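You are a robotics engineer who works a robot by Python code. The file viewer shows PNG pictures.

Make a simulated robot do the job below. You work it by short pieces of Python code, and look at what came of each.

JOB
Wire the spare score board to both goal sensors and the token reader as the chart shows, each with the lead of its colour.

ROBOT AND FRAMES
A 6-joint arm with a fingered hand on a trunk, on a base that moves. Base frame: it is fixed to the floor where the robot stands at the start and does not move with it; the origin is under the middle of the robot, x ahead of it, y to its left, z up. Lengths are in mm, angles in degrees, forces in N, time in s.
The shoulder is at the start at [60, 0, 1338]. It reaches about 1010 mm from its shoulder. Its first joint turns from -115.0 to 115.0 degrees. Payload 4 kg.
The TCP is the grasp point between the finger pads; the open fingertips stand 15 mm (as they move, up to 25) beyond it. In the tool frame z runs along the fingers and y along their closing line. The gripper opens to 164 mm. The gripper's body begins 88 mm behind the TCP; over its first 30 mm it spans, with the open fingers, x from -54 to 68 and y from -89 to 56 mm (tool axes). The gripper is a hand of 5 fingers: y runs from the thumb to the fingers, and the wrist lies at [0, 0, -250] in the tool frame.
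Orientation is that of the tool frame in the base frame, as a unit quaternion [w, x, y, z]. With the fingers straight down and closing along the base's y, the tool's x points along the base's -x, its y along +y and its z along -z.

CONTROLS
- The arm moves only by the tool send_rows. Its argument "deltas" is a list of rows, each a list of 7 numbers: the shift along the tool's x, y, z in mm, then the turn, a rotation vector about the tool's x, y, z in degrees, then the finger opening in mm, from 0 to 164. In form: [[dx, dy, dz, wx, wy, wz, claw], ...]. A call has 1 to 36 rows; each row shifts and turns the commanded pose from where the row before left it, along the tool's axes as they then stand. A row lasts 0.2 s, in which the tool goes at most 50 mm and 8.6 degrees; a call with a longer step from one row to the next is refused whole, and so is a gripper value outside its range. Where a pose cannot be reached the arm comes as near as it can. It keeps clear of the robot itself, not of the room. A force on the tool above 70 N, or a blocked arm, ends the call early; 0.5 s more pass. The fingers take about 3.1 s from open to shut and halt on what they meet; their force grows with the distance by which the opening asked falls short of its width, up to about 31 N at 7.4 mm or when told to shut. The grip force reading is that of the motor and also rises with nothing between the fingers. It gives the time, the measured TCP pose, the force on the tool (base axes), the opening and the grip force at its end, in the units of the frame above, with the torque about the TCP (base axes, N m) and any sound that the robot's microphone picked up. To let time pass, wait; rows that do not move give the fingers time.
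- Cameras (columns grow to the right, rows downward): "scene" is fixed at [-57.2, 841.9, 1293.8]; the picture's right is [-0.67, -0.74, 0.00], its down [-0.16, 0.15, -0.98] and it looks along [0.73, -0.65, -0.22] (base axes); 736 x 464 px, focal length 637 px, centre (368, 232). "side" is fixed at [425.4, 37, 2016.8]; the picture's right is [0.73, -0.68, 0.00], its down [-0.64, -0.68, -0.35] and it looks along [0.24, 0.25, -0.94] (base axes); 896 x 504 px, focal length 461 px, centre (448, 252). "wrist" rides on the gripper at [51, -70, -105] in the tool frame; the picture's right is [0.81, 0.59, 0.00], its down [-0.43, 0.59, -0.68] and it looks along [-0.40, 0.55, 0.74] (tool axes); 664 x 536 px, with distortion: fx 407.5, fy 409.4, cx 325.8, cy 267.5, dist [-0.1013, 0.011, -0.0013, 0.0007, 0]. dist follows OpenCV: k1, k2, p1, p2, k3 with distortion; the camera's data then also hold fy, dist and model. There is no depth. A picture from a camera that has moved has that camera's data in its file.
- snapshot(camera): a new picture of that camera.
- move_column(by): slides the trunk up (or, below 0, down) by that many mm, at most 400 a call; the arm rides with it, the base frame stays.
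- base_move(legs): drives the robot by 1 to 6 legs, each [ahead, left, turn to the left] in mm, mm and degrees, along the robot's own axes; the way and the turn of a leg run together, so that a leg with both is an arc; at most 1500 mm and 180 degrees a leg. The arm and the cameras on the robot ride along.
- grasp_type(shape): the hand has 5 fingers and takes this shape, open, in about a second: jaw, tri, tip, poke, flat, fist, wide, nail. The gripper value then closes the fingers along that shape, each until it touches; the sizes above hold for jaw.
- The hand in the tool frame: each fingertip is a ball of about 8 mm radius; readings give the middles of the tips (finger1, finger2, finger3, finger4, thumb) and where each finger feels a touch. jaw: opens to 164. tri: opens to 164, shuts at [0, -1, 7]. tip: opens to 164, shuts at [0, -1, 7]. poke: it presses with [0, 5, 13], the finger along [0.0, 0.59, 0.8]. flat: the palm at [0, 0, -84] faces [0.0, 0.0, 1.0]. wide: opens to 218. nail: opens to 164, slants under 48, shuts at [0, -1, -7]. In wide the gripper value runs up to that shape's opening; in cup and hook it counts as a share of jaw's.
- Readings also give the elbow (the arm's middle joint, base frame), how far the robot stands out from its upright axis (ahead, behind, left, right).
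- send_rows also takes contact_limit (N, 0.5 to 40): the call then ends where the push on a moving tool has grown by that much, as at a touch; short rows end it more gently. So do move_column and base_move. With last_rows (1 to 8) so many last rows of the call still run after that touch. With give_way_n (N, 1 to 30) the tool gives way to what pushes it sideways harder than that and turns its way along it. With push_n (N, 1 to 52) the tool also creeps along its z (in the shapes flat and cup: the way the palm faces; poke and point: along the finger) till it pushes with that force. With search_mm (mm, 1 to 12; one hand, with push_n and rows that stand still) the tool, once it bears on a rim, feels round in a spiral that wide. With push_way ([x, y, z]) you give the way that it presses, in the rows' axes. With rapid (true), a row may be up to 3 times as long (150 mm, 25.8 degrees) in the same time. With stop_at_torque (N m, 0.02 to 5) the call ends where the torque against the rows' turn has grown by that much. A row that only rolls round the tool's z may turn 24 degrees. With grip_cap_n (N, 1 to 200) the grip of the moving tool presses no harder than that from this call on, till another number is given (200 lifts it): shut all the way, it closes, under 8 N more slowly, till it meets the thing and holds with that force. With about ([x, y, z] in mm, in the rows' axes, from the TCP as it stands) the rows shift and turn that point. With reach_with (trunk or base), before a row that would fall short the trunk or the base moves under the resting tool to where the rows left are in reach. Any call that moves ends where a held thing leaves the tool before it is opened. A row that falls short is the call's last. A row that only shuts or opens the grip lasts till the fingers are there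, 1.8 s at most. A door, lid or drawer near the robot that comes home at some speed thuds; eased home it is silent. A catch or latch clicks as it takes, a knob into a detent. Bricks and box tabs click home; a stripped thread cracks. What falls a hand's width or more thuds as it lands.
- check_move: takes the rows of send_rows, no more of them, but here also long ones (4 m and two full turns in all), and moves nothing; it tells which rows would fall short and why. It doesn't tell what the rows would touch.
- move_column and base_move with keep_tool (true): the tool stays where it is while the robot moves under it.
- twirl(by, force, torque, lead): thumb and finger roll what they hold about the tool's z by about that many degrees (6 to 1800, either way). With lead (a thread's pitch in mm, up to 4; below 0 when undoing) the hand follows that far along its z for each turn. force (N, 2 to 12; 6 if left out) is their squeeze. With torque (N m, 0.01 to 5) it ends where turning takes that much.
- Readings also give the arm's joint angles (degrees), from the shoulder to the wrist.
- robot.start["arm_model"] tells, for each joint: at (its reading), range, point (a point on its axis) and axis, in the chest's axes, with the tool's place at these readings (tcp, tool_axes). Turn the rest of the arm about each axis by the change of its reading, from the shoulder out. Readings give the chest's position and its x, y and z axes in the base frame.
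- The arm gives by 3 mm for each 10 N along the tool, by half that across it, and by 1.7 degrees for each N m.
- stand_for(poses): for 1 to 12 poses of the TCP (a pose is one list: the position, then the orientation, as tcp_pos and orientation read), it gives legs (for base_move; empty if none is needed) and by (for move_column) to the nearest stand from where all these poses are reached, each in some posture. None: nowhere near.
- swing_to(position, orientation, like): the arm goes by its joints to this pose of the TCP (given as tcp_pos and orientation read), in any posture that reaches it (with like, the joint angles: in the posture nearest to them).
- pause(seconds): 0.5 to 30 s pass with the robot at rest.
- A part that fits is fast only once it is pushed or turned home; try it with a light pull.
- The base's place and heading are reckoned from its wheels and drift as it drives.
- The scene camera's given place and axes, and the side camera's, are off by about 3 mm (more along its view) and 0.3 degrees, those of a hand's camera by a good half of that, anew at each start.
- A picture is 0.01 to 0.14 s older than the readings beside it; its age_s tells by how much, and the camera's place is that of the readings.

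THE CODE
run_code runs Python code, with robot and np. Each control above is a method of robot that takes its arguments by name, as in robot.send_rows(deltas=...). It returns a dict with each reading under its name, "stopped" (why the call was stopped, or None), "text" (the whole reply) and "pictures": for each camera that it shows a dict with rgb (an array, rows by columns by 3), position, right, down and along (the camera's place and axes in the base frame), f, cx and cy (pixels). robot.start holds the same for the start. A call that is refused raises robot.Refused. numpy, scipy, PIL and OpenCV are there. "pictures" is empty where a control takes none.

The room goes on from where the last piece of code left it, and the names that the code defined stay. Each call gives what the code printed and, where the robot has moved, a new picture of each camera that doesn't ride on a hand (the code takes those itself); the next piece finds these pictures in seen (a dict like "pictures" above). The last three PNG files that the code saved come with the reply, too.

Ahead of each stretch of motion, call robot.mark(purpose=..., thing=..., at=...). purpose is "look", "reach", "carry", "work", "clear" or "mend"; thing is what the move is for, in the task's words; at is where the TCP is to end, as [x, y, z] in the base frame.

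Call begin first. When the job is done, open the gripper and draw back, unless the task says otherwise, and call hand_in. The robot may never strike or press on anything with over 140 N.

Request:
begin()

```text
The code runs in /workdir/runs/start0.
clock: 0.0
tcp_pos: [462.5, -196.8, 1255.3]
orientation: [-0.001, 0.0, 1.0, -0.001]
ft_force: [0.6, -0.2, 0.6]
torque: [0.03, 0.03, -0.04]
width: 163.9
finger_force: 0.1
shape: jaw
fingertips: [[85.1, -28.5, 6.9], [52.8, 71.9, 7.4], [-53.1, 73.4, 7.8], [-85.1, -29.0, 7.5], [-0.2, -90.6, 7.2]]
joint angles: [26.0, 7.1, 0.0, 114.1, -0.1, 58.7, -115.9]
elbow: [133.8, -33.8, 1683.6]
trunk travel left (down, up): [-866.0, 124.0]
robot x, y, heading: [3.9, 0.2, 0.2]
stands out: [561.0, 308.0, 308.0, 308.0]
chest position: [1.8, 0.8, 1338.3]
chest axes: [[1.0, 0.0, -0.0009], [0.0, 1.0, -0.0003], [0.0009, 0.0003, 1.0]]
at 0 s; pictures: scene, side
```

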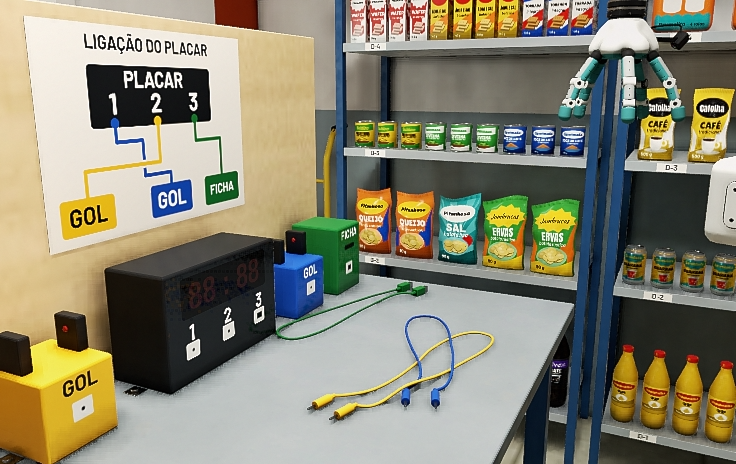

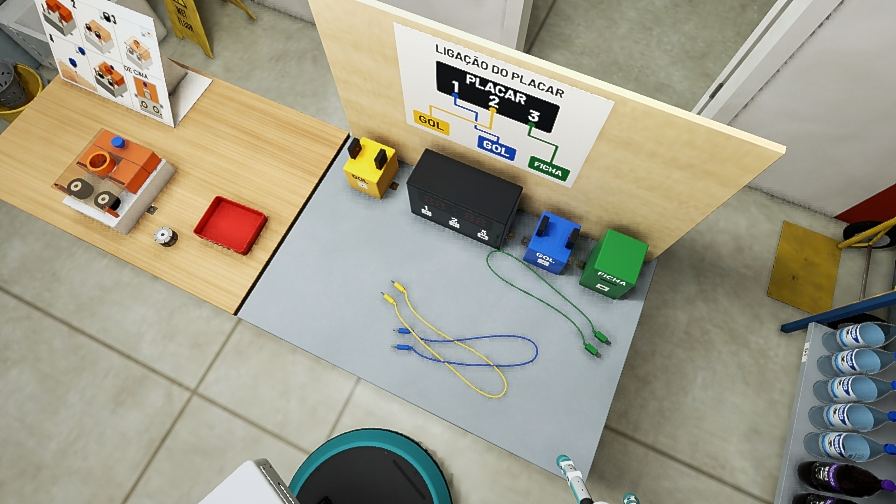

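```python
import numpy as np, cv2, json
from PIL import Image
print({k:(v if k not in('pictures',) else list(v.keys())) for k,v in robot.start.items()})
S0=robot.start['pictures']
for k,p in S0.items(): print(k,{a:b for a,b in p.items() if a!='rgb'})
w=robot.snapshot(camera='wrist')
print(w['text'])
W0=w['pictures']['wrist']
print({a:b for a,b in W0.items() if a!='rgb'})
def crop(p,box,s,name):
    im=Image.fromarray(p['rgb']).crop(box)
    im=im.resize((int(im.width*s),int(im.height*s)),Image.BICUBIC); im.save(name); return im
Image.fromarray(W0['rgb']).save('w.png')
crop(S0['scene'],(0,200,520,464),2.5,'a.png')
crop(S0['side'],(330,120,680,420),4,'b.png')
```

```text
{'stopped': None, 'text': 'clock: 0.0\ntcp_pos: [462.5, -196.8, 1255.3]\norientation: [-0.001, 0.0, 1.0, -0.001]\nft_force: [0.6, -0.2, 0.6]\ntorque: [0.03, 0.03, -0.04]\nwidth: 163.9\nfinger_force: 0.1\nshape: jaw\nfingertips: [[85.1, -28.5, 6.9], [52.8, 71.9, 7.4], [-53.1, 73.4, 7.8], [-85.1, -29.0, 7.5], [-0.2, -90.6, 7.2]]\njoint angles: [26.0, 7.1, 0.0, 114.1, -0.1, 58.7, -115.9]\nelbow: [133.8, -33.8, 1683.6]\ntrunk travel left (down, up): [-866.0, 124.0]\nrobot x, y, heading: [3.9, 0.2, 0.2]\nstands out: [561.0, 308.0, 308.0, 308.0]\nchest position: [1.8, 0.8, 1338.3]\nchest axes: [[1.0, 0.0, -0.0009], [0.0, 1.0, -0.0003], [0.0009, 0.0003, 1.0]]', 'clock': 0.0, 'tcp_pos': [462.5, -196.8, 1255.3], 'orientation': [-0.001, 0.0, 1.0, -0.001], 'ft_force': [0.6, -0.2, 0.6], 'torque': [0.03, 0.03, -0.04], 'width': 163.9, 'finger_force': 0.1, 'shape': 'jaw', 'fingertips': [[85.1, -28.5, 6.9], [52.8, 71.9, 7.4], [-53.1, 73.4, 7.8], [-85.1, -29.0, 7.5], [-0.2, -90.6, 7.2]], 'joint angles': [26.0, 7.1, 0.0, 114.1, -0.1, 58.7, -115.9], 'elbow': [133.8, -33.8, 1683.6], 'trunk travel left (down, up)': [-866.0, 124.0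], 'robot x, y, heading': [3.9, 0.2, 0.2], 'stands out': [561.0, 308.0, 308.0, 308.0], 'chest position': [1.8, 0.8, 1338.3], 'chest axes': [[1.0, 0.0, -0.0009], [0.0, 1.0, -0.0003], [0.0009, 0.0003, 1.0]], 'pictures': ['scene', 'wrist', 'side'], 'arm_model': {'at': [26.02, 7.15, 0.0, 114.14, -0.06, 58.7, -115.95], 'range': [[-112.0, 112.0], [-18.0, 155.0], [0.0, 0.0], [2.0, 147.0], [-164.0, 164.0], [-81.0, 81.0], [-172.0, 172.0]], 'point': [[58.9, -0.3, -99.6], [58.8, -0.4, 0.4], [70.5, -6.2, 105.4], [132.7, -36.7, 345.6], [250.2, -94.0, 311.8], [461.5, -197.0, 169.2], [461.5, -197.1, 99.2]], 'axis': [[0.0009, 0.0003, -1.0], [0.4387, 0.8986, 0.0006], [0.0, 0.0, 0.0], [0.4387, 0.8986, 0.0006], [0.7684, -0.3748, -0.5188], [0.4382, 0.8989, -0.0002], [0.0007, -0.0006, -1.0]], 'slides': [False, False, False, False, False, False, False], 'tcp': [461.6, -197.2, -80.8], 'tool_axes': [[-1.0, 0.0008, -0.0007], [0.0008, 1.0, -0.0006], [0.0007, -0.0006, -1.0]]}}
scene {'position': array([ -57.2,  841.9, 1293.8]), 'right': array([-0.6678, -0.7444,  0.    ]), 'down': array([-0.1629,  0.1461, -0.9758]), 'along': array([ 0.7263, -0.6516, -0.2188]), 'f': 637.4, 'cx': 368.0, 'cy': 232.0, 'age_s': 0.096}
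wrist {'position': array([ 411.7, -267. , 1360.7]), 'right': array([-8.097e-01,  5.868e-01,  3.000e-04]), 'down': array([0.4321, 0.5959, 0.6769]), 'along': array([ 0.3971,  0.5482, -0.7361]), 'f': 407.5, 'cx': 325.8, 'cy': 267.5, 'fy': 409.4, 'dist': array([-0.1013,  0.011 , -0.0013,  0.0007,  0.    ]), 'model': 'radial', 'age_s': 0.125}
side {'position': array([ 425.4,   37. , 2016.8]), 'right': array([ 0.7297, -0.6838,  0.    ]), 'down': array([-0.6411, -0.6842, -0.3477]), 'along': array([ 0.2377,  0.2537, -0.9376]), 'f': 461.4, 'cx': 448.0, 'cy': 252.0, 'age_s': 0.098}
taken
{'position': array([ 411.7, -267. , 1360.7]), 'right': array([-8.097e-01,  5.868e-01,  3.000e-04]), 'down': array([0.4321, 0.5959, 0.6769]), 'along': array([ 0.3971,  0.5482, -0.7361]), 'f': 407.5, 'cx': 325.8, 'cy': 267.5, 'fy': 409.4, 'dist': array([-0.1013,  0.011 , -0.0013,  0.0007,  0.    ]), 'model': 'radial', 'age_s': 0.125}
at 0 s; pictures: w.png, a.png, b.png
```

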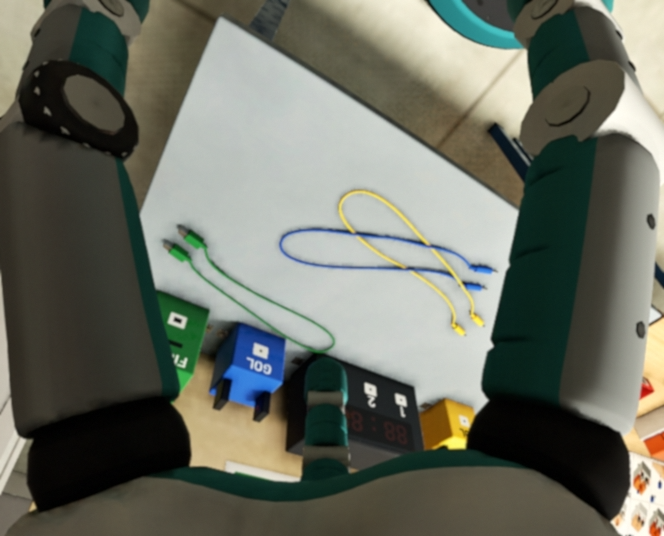

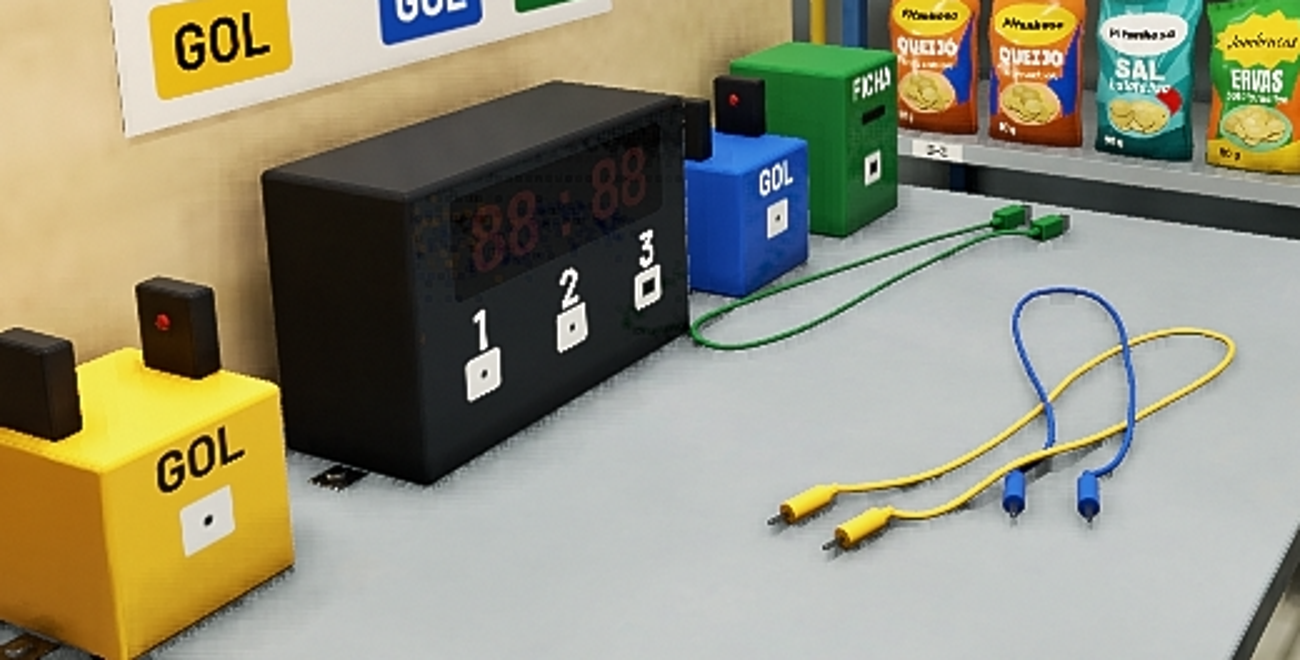

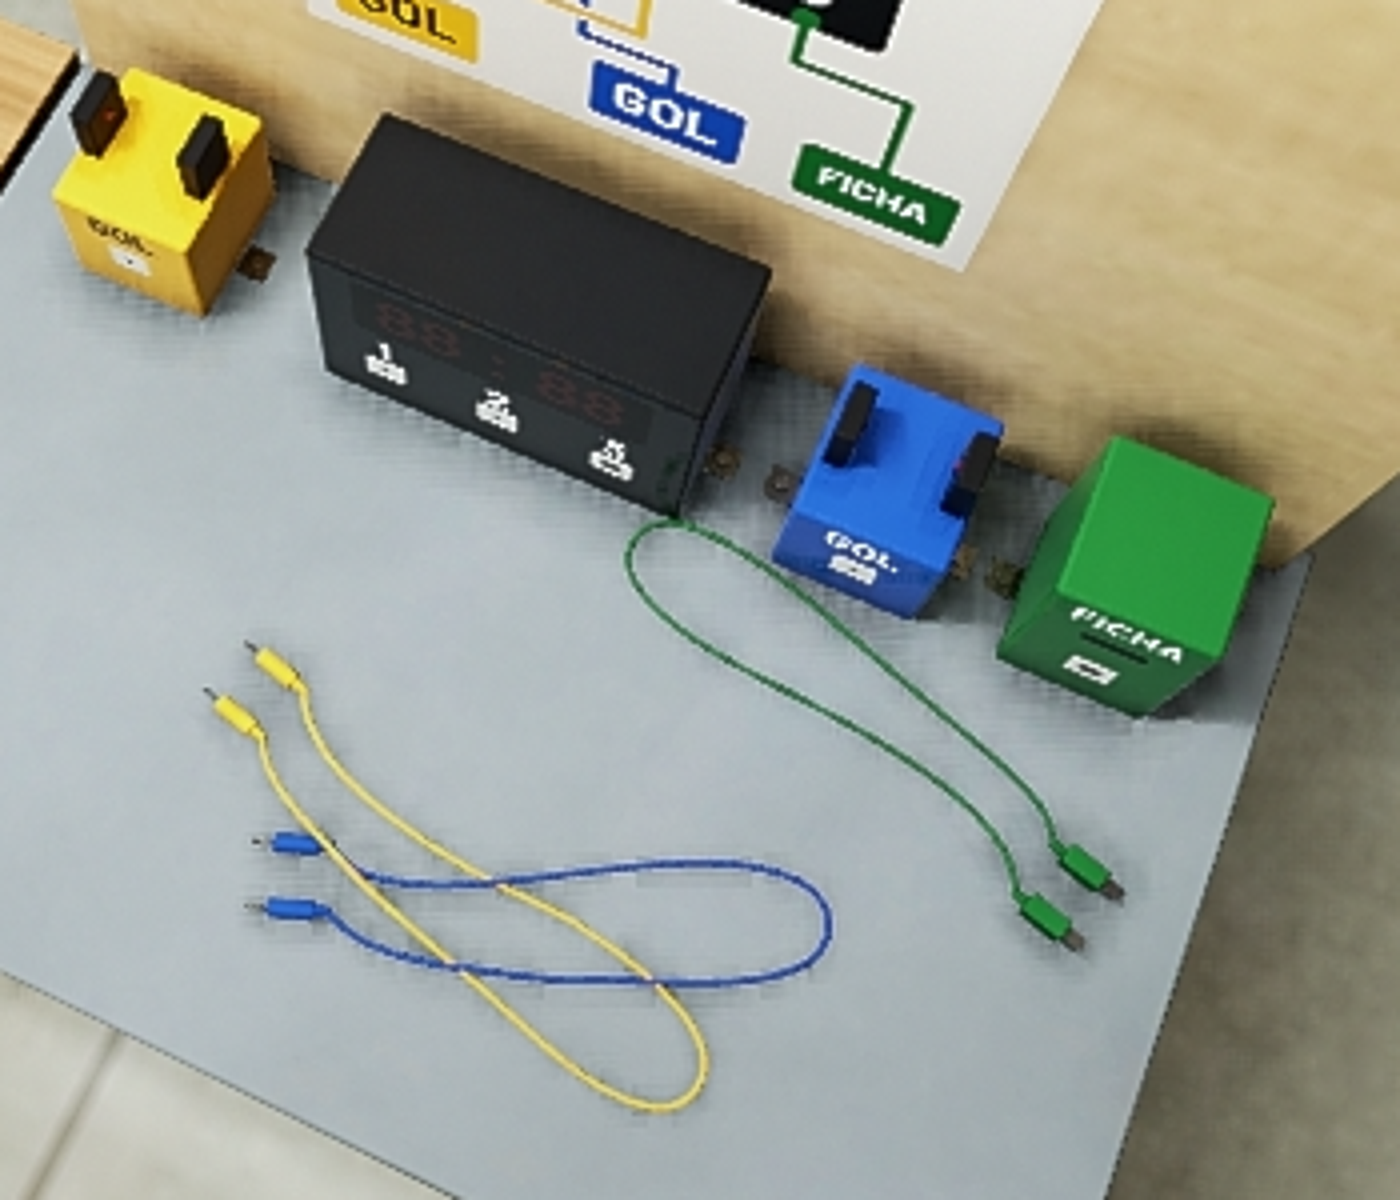

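```python
from PIL import ImageDraw
def zoom(p,box,s,name=None,step=10):
    rgb=p['rgb'] if isinstance(p,dict) else p
    im=Image.fromarray(rgb).crop(box)
    im=im.resize((int(im.width*s),int(im.height*s)),Image.BICUBIC)
    d=ImageDraw.Draw(im)
    for x in range((box[0]//step+1)*step,box[2],step):
        X=(x-box[0]+0.5)*s; d.line([(X,0),(X,8)],fill=(255,0,0)); d.text((X+2,8),str(x),fill=(255,0,0))
    for y in range((box[1]//step+1)*step,box[3],step):
        Y=(y-box[1]+0.5)*s; d.line([(0,Y),(8,Y)],fill=(255,0,0)); d.text((10,Y-5),str(y),fill=(255,0,0))
    if name: im.save(name)
    return im
zoom(S0['scene'],(20,10,260,260),4,'a.png',20)
zoom(S0['scene'],(290,270,510,430),6,'b.png')
zoom(S0['scene'],(170,210,370,370),7,'c.png')
```

```text
at 0 s; pictures: a.png, b.png, c.png
```

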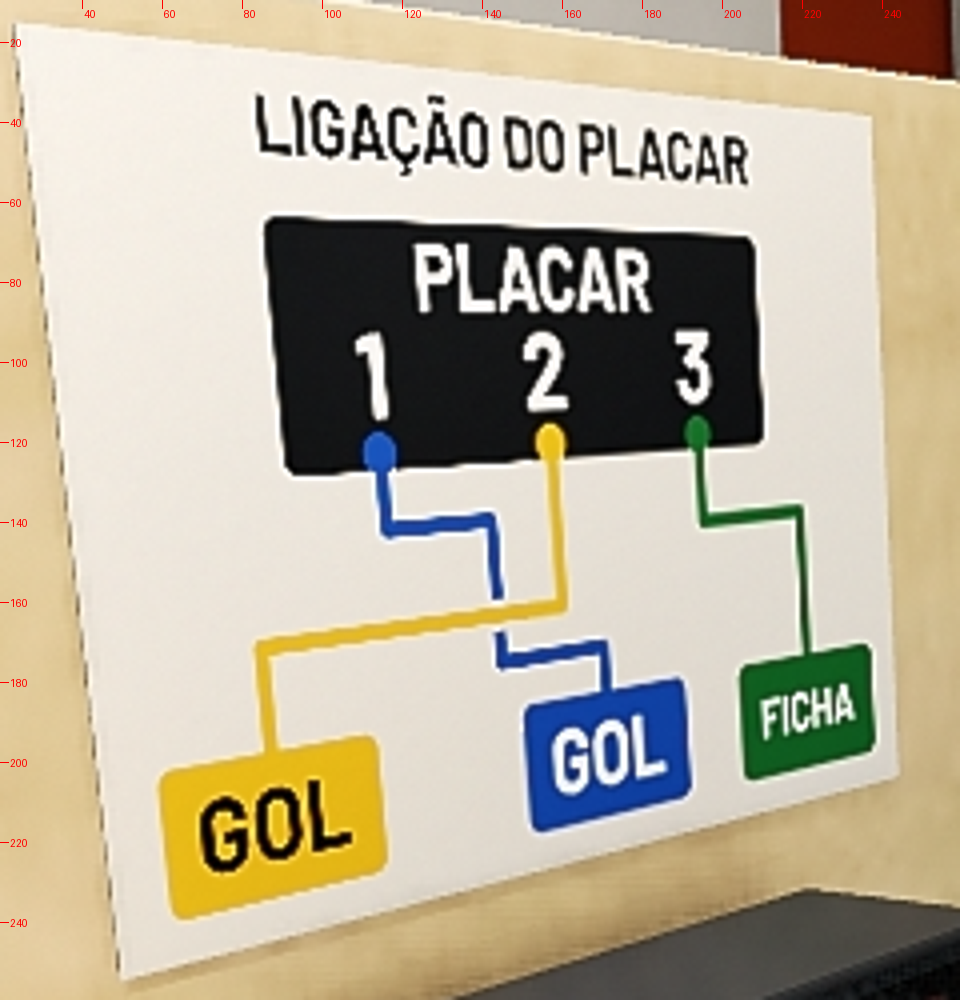

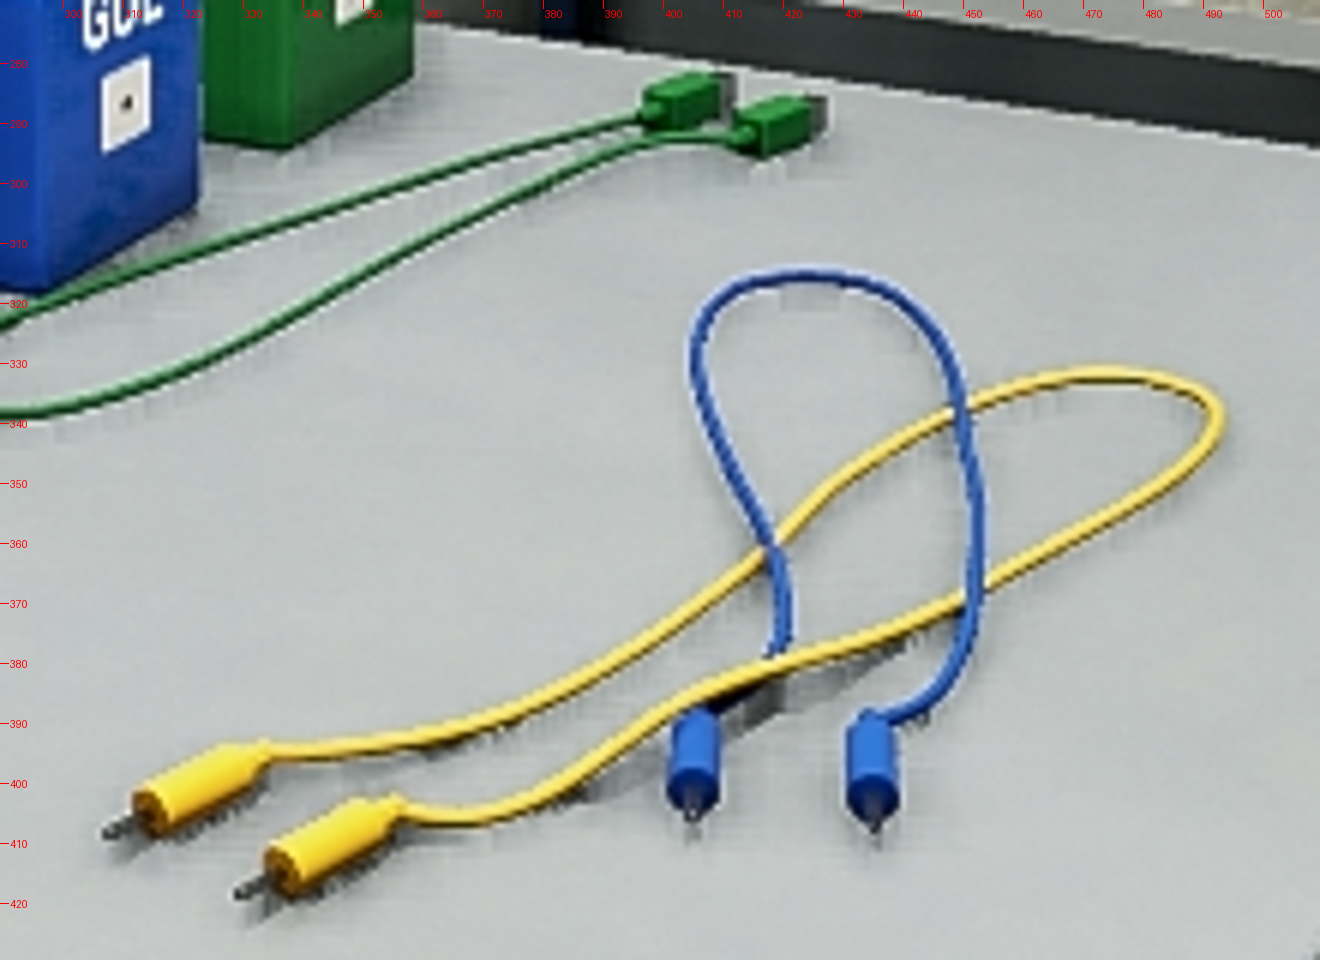

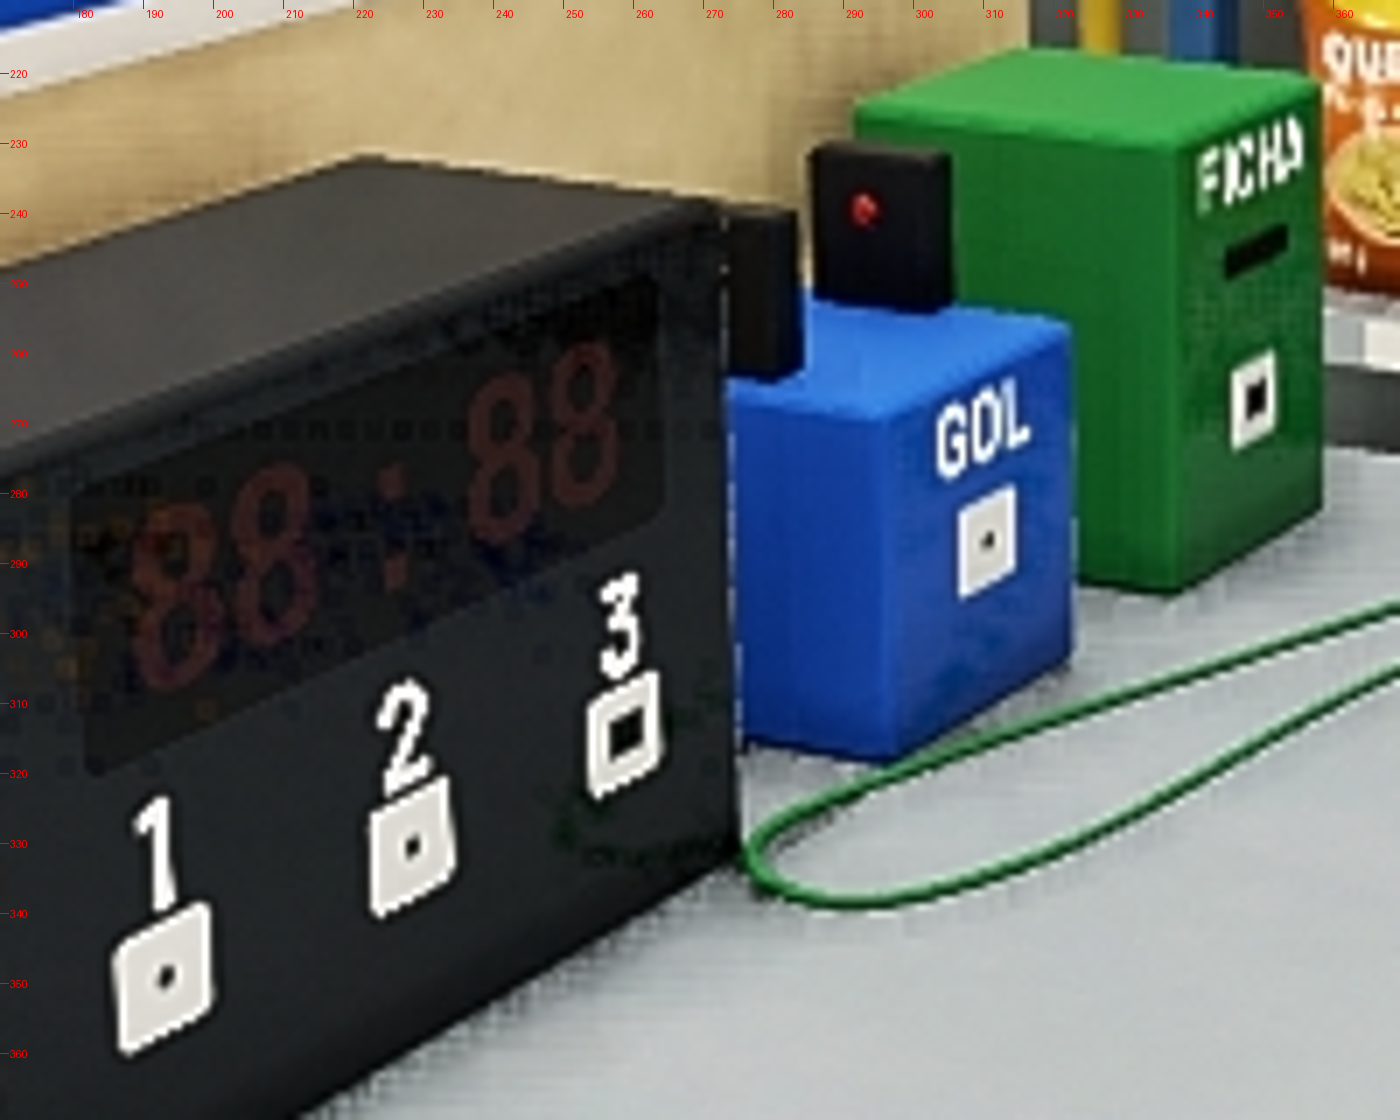

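```python
zoom(S0['side'],(340,130,660,310),4.5,'a.png')
zoom(S0['side'],(370,270,450,370),12,'b.png')
zoom(W0,(140,180,520,440),4,'c.png',20)
```

```text
at 0 s; pictures: a.png, b.png, c.png
```

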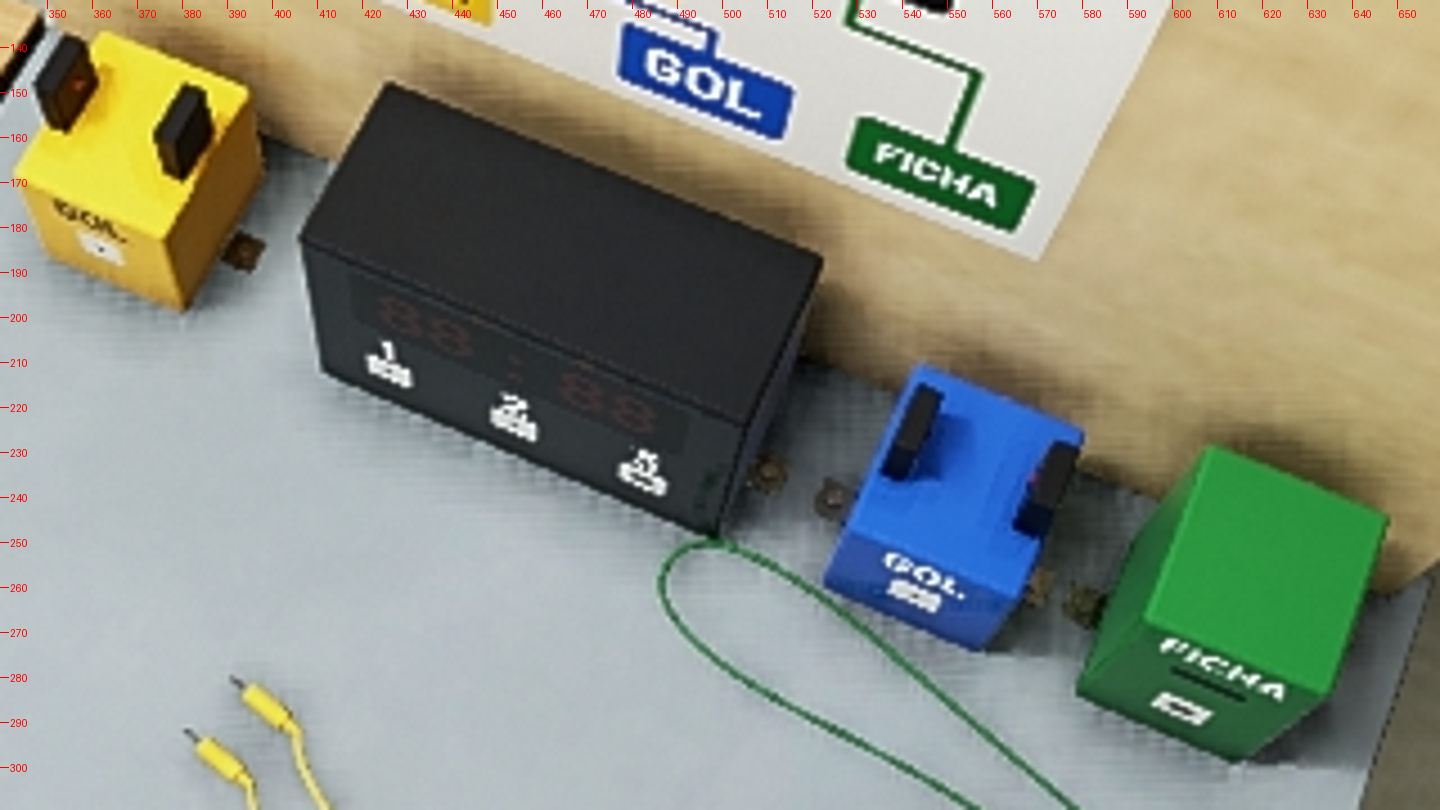

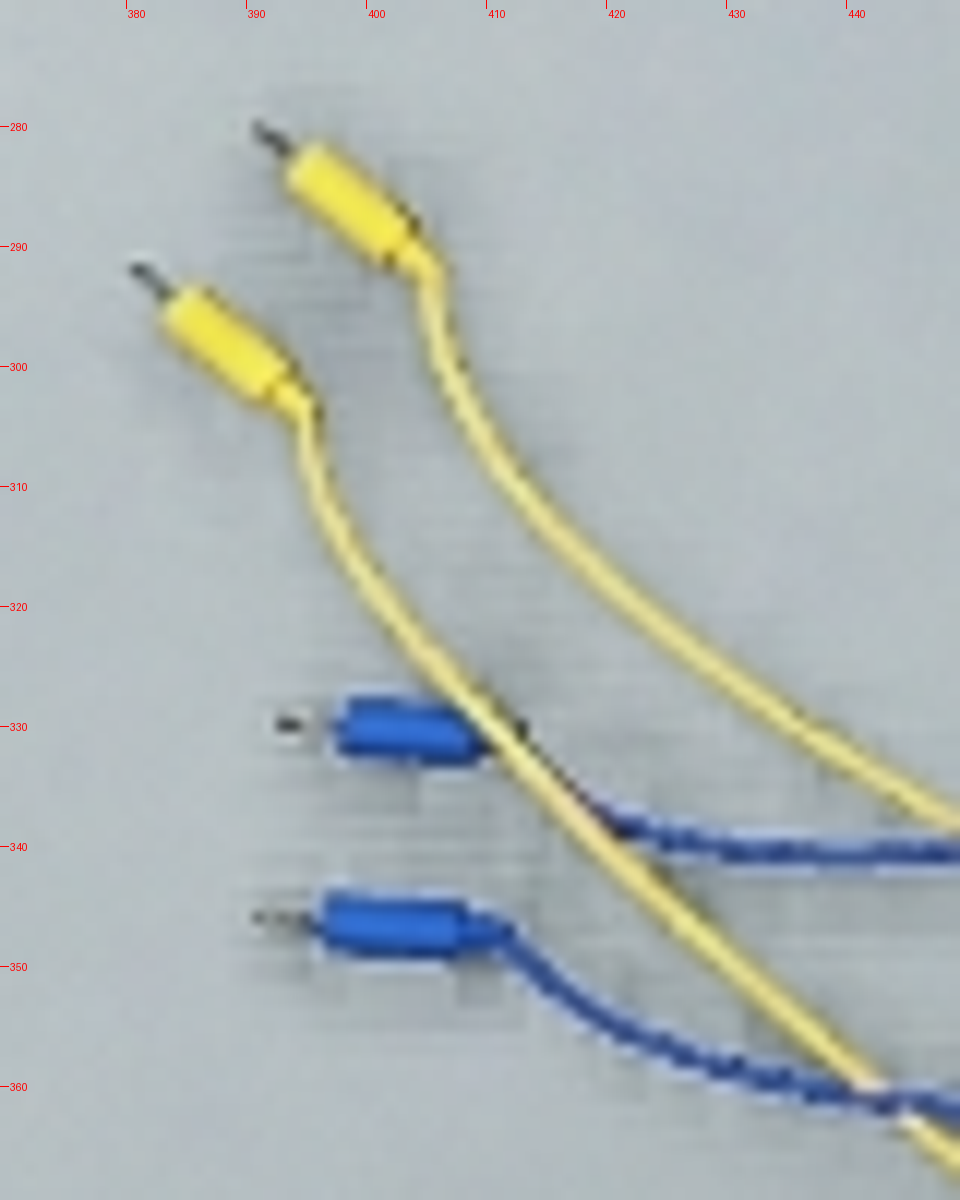

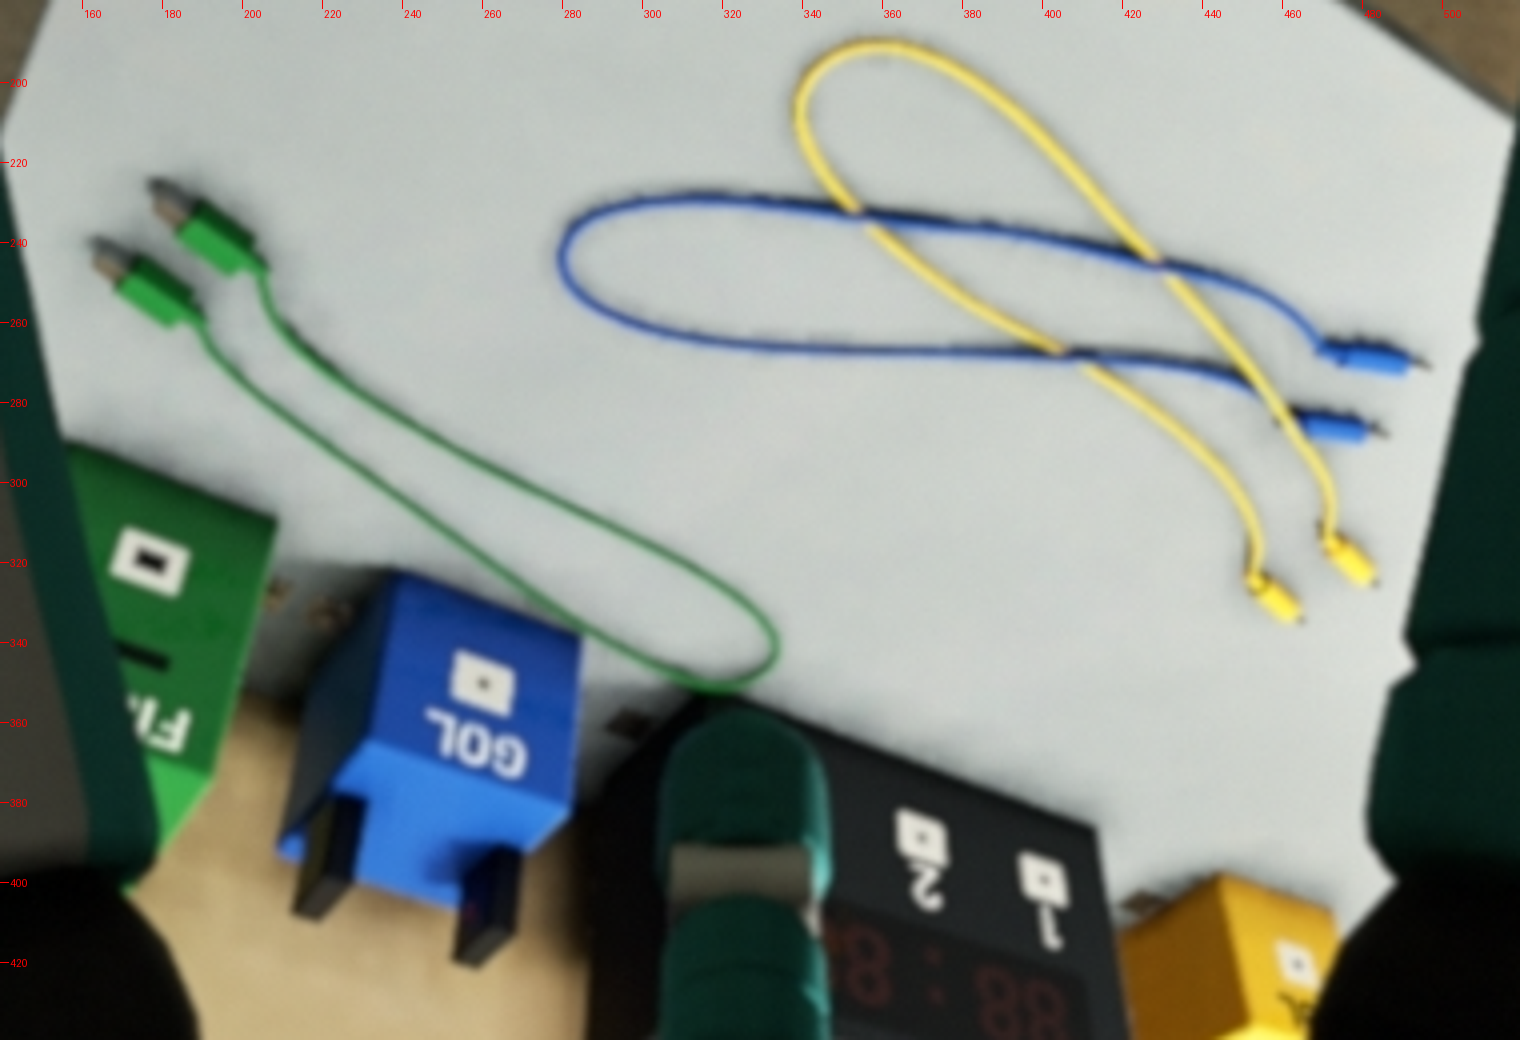

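```python
from scipy.spatial.transform import Rotation as Rot
from scipy.optimize import least_squares
np.set_printoptions(precision=2,suppress=True,linewidth=160)
def camR(p): return np.array([p['right'],p['down'],p['along']],float)
def ray(p,uv):
    u,v=uv
    if 'dist' in p:
        K=np.array([[p['f'],0,p['cx']],[0,p['fy'],p['cy']],[0,0,1]])
        x,y=cv2.undistortPointsIter(np.array([[[u,v]]],float),K,np.array(p['dist']),None,None,(3,50,1e-9))[0,0]
    else:
        x=(u+0.5-p['cx'])/p['f']; y=(v+0.5-p['cy'])/p['f']
    d=camR(p).T@np.array([x,y,1.]); return np.array(p['position'],float),d/np.linalg.norm(d)
def proj(p,X):
    X=np.atleast_2d(X).astype(float); c=(X-p['position'])@camR(p).T
    if 'dist' in p:
        K=np.array([[p['f'],0,p['cx']],[0,p['fy'],p['cy']],[0,0,1]])
        r=cv2.projectPoints(c,np.zeros(3),np.zeros(3),K,np.array(p['dist']))[0][:,0]
    else:
        r=np.c_[c[:,0]/c[:,2]*p['f']+p['cx']-.5,c[:,1]/c[:,2]*p['f']+p['cy']-.5]
    return r[0] if len(r)==1 else r
def tri(obs):
    A=np.zeros((3,3));b=np.zeros(3)
    for p,uv in obs:
        o,d=ray(p,uv);M=np.eye(3)-np.outer(d,d);A+=M;b+=M@o
    X=np.linalg.solve(A,b)
    r=least_squares(lambda X:np.concatenate([proj(p,X)-np.array(uv) for p,uv in obs]),X)
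    return r.x,r.fun
def onz(p,uv,z):
    o,d=ray(p,uv);return o+d*(z-o[2])/d[2]
def zp(box0,s,x,y): return (box0[0]+x/s-.5,box0[1]+y/s-.5)
SC,SI=S0['scene'],S0['side']
obs={
's1':[(SC,(193.2,348.9)),(SI,(425.9,212.4)),(W0,(400.5,399.5))],
's2':[(SC,(228.4,330.4)),(SI,(453.7,224.4)),(W0,(370,389))],
's3':[(SC,(258.8,314.5)),(SI,(482.2,236.2))],
'sb':[(SC,(310.6,286.6)),(SI,(542.6,261.9)),(W0,(260.3,350.5))],
'sg':[(SC,(348.8,266.5)),(SI,(601.9,286.8)),(W0,(177.3,320))],
'sy':[(SC,(82.7,407.5)),(SI,(361.9,184.6)),(W0,(463.8,420.5))],
'y1tip':[(SC,zp((290,270),6,106,833)),(SI,zp((370,270),12,255,126)),(W0,zp((140,180),4,1304,622))],
'y2tip':[(SC,zp((290,270),6,237,893)),(SI,zp((370,270),12,132,266)),(W0,zp((140,180),4,1380,586))],
'y1tail':[(SC,zp((290,270),6,268,750)),(SI,zp((370,270),12,432,270)),(W0,zp((140,180),4,1253,579))],
'y2tail':[(SC,zp((290,270),6,400,804)),(SI,zp((370,270),12,308,408)),(W0,zp((140,180),4,1328,541))],
'b1tip':[(SC,zp((290,270),6,693,818)),(SI,zp((370,270),12,277,724)),(W0,zp((140,180),4,1390,434))],
'b2tip':[(SC,zp((290,270),6,875,828)),(SI,zp((370,270),12,253,917)),(W0,zp((140,180),4,1432,366))],
'b2tail':[(SC,zp((290,270),6,872,716)),(SI,zp((370,270),12,505,932)),(W0,zp((140,180),4,1320,351))],
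'blackFL':[(SC,(171,392.5)),(SI,zp((340,130),4.5,322,370))],
'blackFR':[(SC,zp((170,210),7,741,858)),(SI,zp((340,130),4.5,716,538))],
'blueFL':[(SC,zp((170,210),7,893,762)),(SI,zp((340,130),4.5,824,584)),(W0,zp((140,180),4,584,636))],
'blueFR':[(SC,zp((170,210),7,1074,660)),(SI,zp((340,130),4.5,982,652)),(W0,zp((140,180),4,396,568))],
'greenFL':[(SC,zp((170,210),7,1174,596)),(SI,zp((340,130),4.5,1076,692)),(W0,zp((140,180),4,278,519))],
'greenFR':[(SC,zp((170,210),7,1324,507)),(SI,zp((340,130),4.5,1238,762))],
'blackTFR':[(SC,zp((170,210),7,722,203)),(SI,zp((340,130),4.5,745,425))],
'blackTBR':[(SC,zp((170,210),7,368,154)),(SI,zp((340,130),4.5,823,260))],
'greenTFR':[(SC,zp((170,210),7,1324,80)),(SI,zp((340,130),4.5,1328,694))],
'blueTFL':[(SC,zp((170,210),7,888,415)),(SI,zp((340,130),4.5,846,526)),(W0,zp((140,180),4,574,806))],
'tableNR':[(SC,(574.5,304.5)),(W0,(221,15))],
}
P={}
for k,o in obs.items():
    P[k],r=tri(o);print(k,P[k],r)
zoom(S0['side'],(570,315,625,370),16,'a.png')
zoom(S0['scene'],(385,270,440,305),20,'b.png')
zoom(W0,(150,212,220,275),14,'c.png')
```

```text
s1 [741.41 455.99 928.04] [ 2.25  1.78  0.14 -3.39 -0.08  1.63]
s2 [771.1  381.53 927.52] [ 2.47  1.88  0.26 -3.36 -0.07  1.59]
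s3 [800.58 308.39 929.14] [ 2.1   0.84 -0.15 -3.51]
sb [862.28 153.36 927.1 ] [ 2.85  2.13  0.46 -2.74 -0.13  1.54]
sg [920.28   9.19 926.27] [ 2.97  2.18  0.4  -2.34 -0.23  1.42]
sy [671.   633.12 928.41] [ 1.67  1.49 -0.07 -3.2  -0.06  1.77]
y1tip [558.99 390.5  884.85] [ 2.46  1.64  0.48 -2.73 -0.62  2.33]
y2tip [519.4  385.57 885.29] [ 2.61  1.52  0.15 -2.89 -0.96  2.29]
y1tail [564.42 341.07 886.15] [ 2.24  1.2   0.02 -2.67 -0.68  1.48]
y2tail [525.35 335.76 886.56] [ 2.06  1.01  0.05 -2.45 -0.67  1.32]
b1tip [478.56 289.88 884.8 ] [ 2.91  1.44  0.54 -2.73 -0.94  2.21]
b2tip [449.63 262.62 884.27] [ 2.95  1.38  0.89 -2.59 -0.84  2.22]
b2tail [484.18 225.29 885.44] [ 2.92  1.38  0.62 -2.42 -0.86  2.03]
blackFL [724.61 501.98 883.96] [ 1.39  0.64 -0.29 -3.03]
blackFR [822.26 263.51 880.33] [ 1.82  0.68 -0.06 -2.96]
blueFL [846.15 198.54 880.1 ] [ 2.45  2.01  0.04 -2.06 -0.55  1.87]
blueFR [884.   108.67 878.29] [ 2.47  1.52  0.09 -2.49 -0.3   1.02]
greenFL [905.07  54.25 878.36] [ 2.76  2.19  0.49 -2.   -0.27  1.74]
greenFR [939.7  -33.3  882.58] [ 2.3   0.68  0.15 -2.79]
blackTFR [ 818.95  264.26 1047.49] [ 2.17  0.91 -0.2  -3.25]
blackTBR [ 916.63  303.46 1048.54] [ 2.38  1.16 -0.43 -3.61]
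greenTFR [ 938.39  -33.1  1017.86] [ 2.5   0.8   0.09 -2.78]
blueTFL [843.73 199.35 974.29] [ 2.36  2.39  0.15 -1.82 -0.4   2.05]
tableNR [ 553.23 -264.17  875.77] [ 4.04  1.57 -1.16  2.07]
at 0 s; pictures: a.png, b.png, c.png
```

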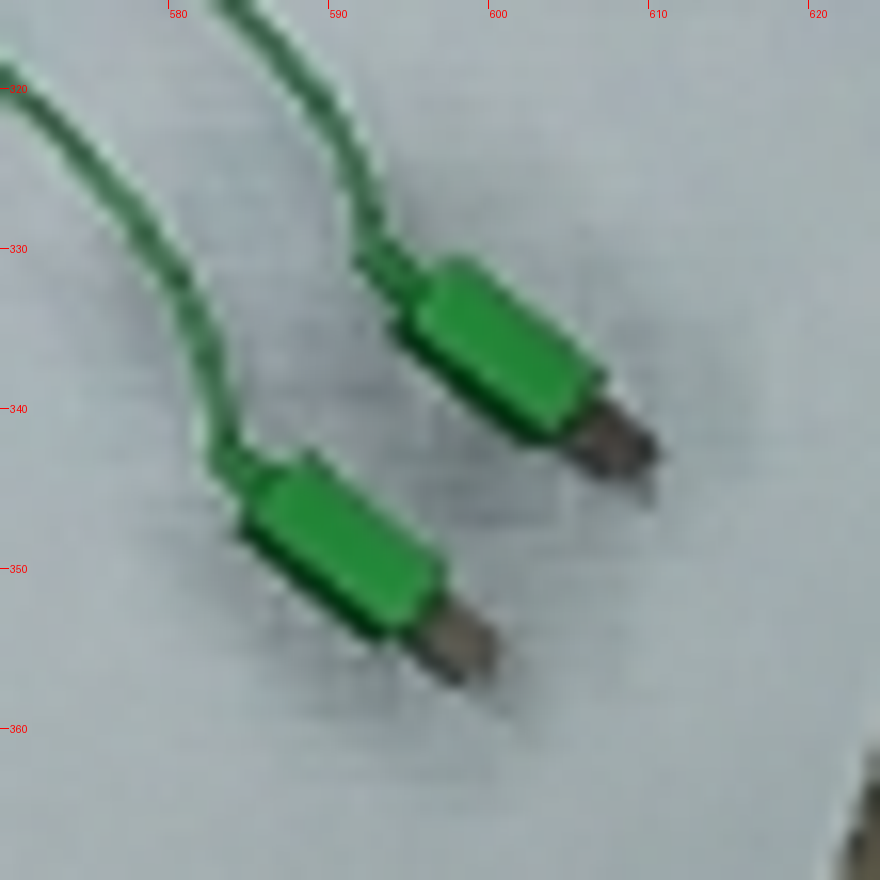

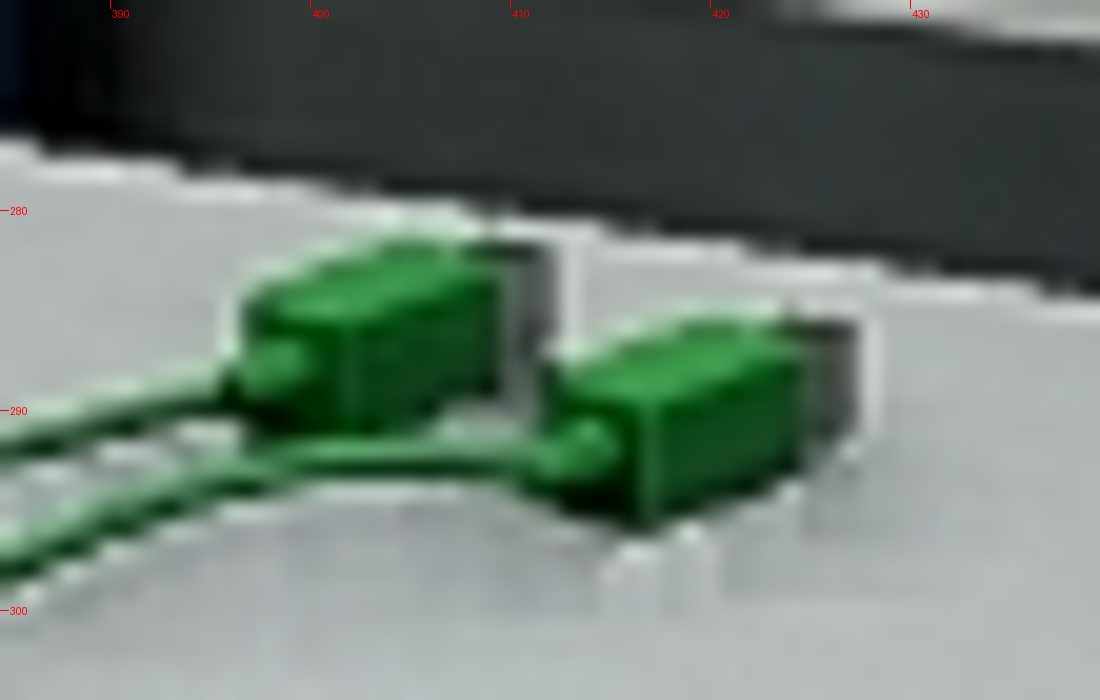

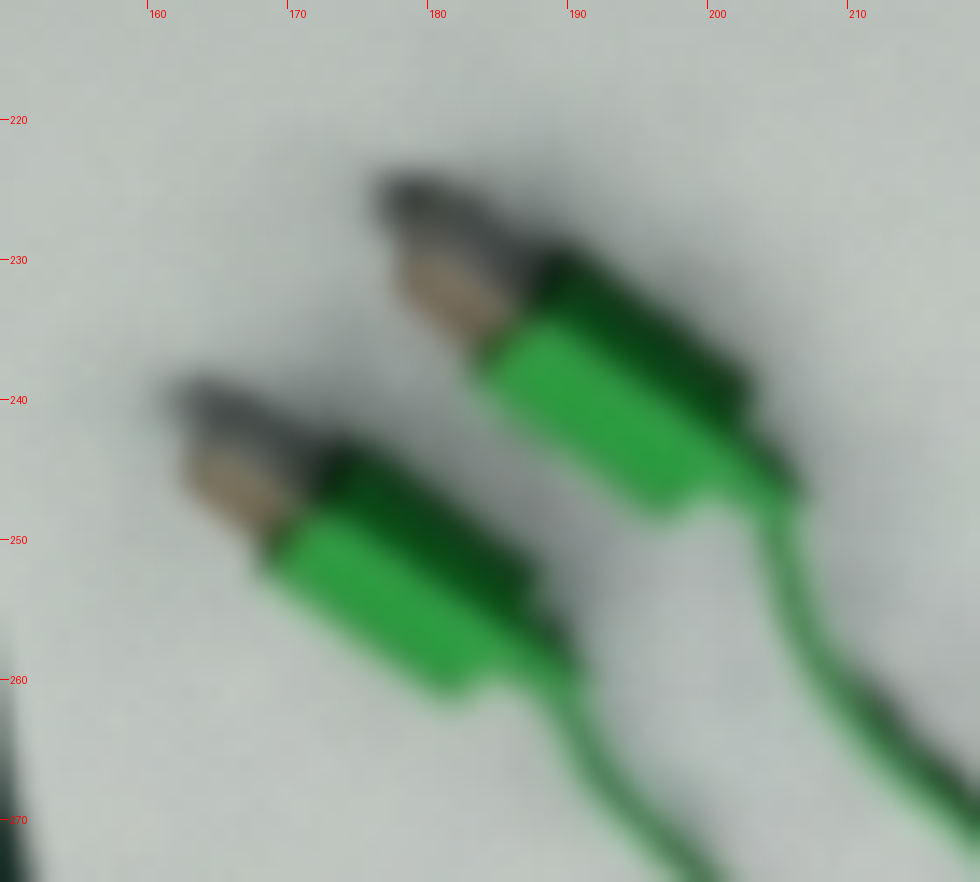

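```python
zoom(S0['scene'],(540,0,710,140),8,'a.png')
Image.fromarray(W0['rgb']).resize((1328,1072),Image.BICUBIC).save('b.png')
zoom(S0['side'],(180,400,700,504),2.7,'c.png',20)
import inspect
print([m for m in dir(robot) if not m.startswith('_')])
```

```text
['Refused', 'start']
at 0 s; pictures: a.png, b.png, c.png
```

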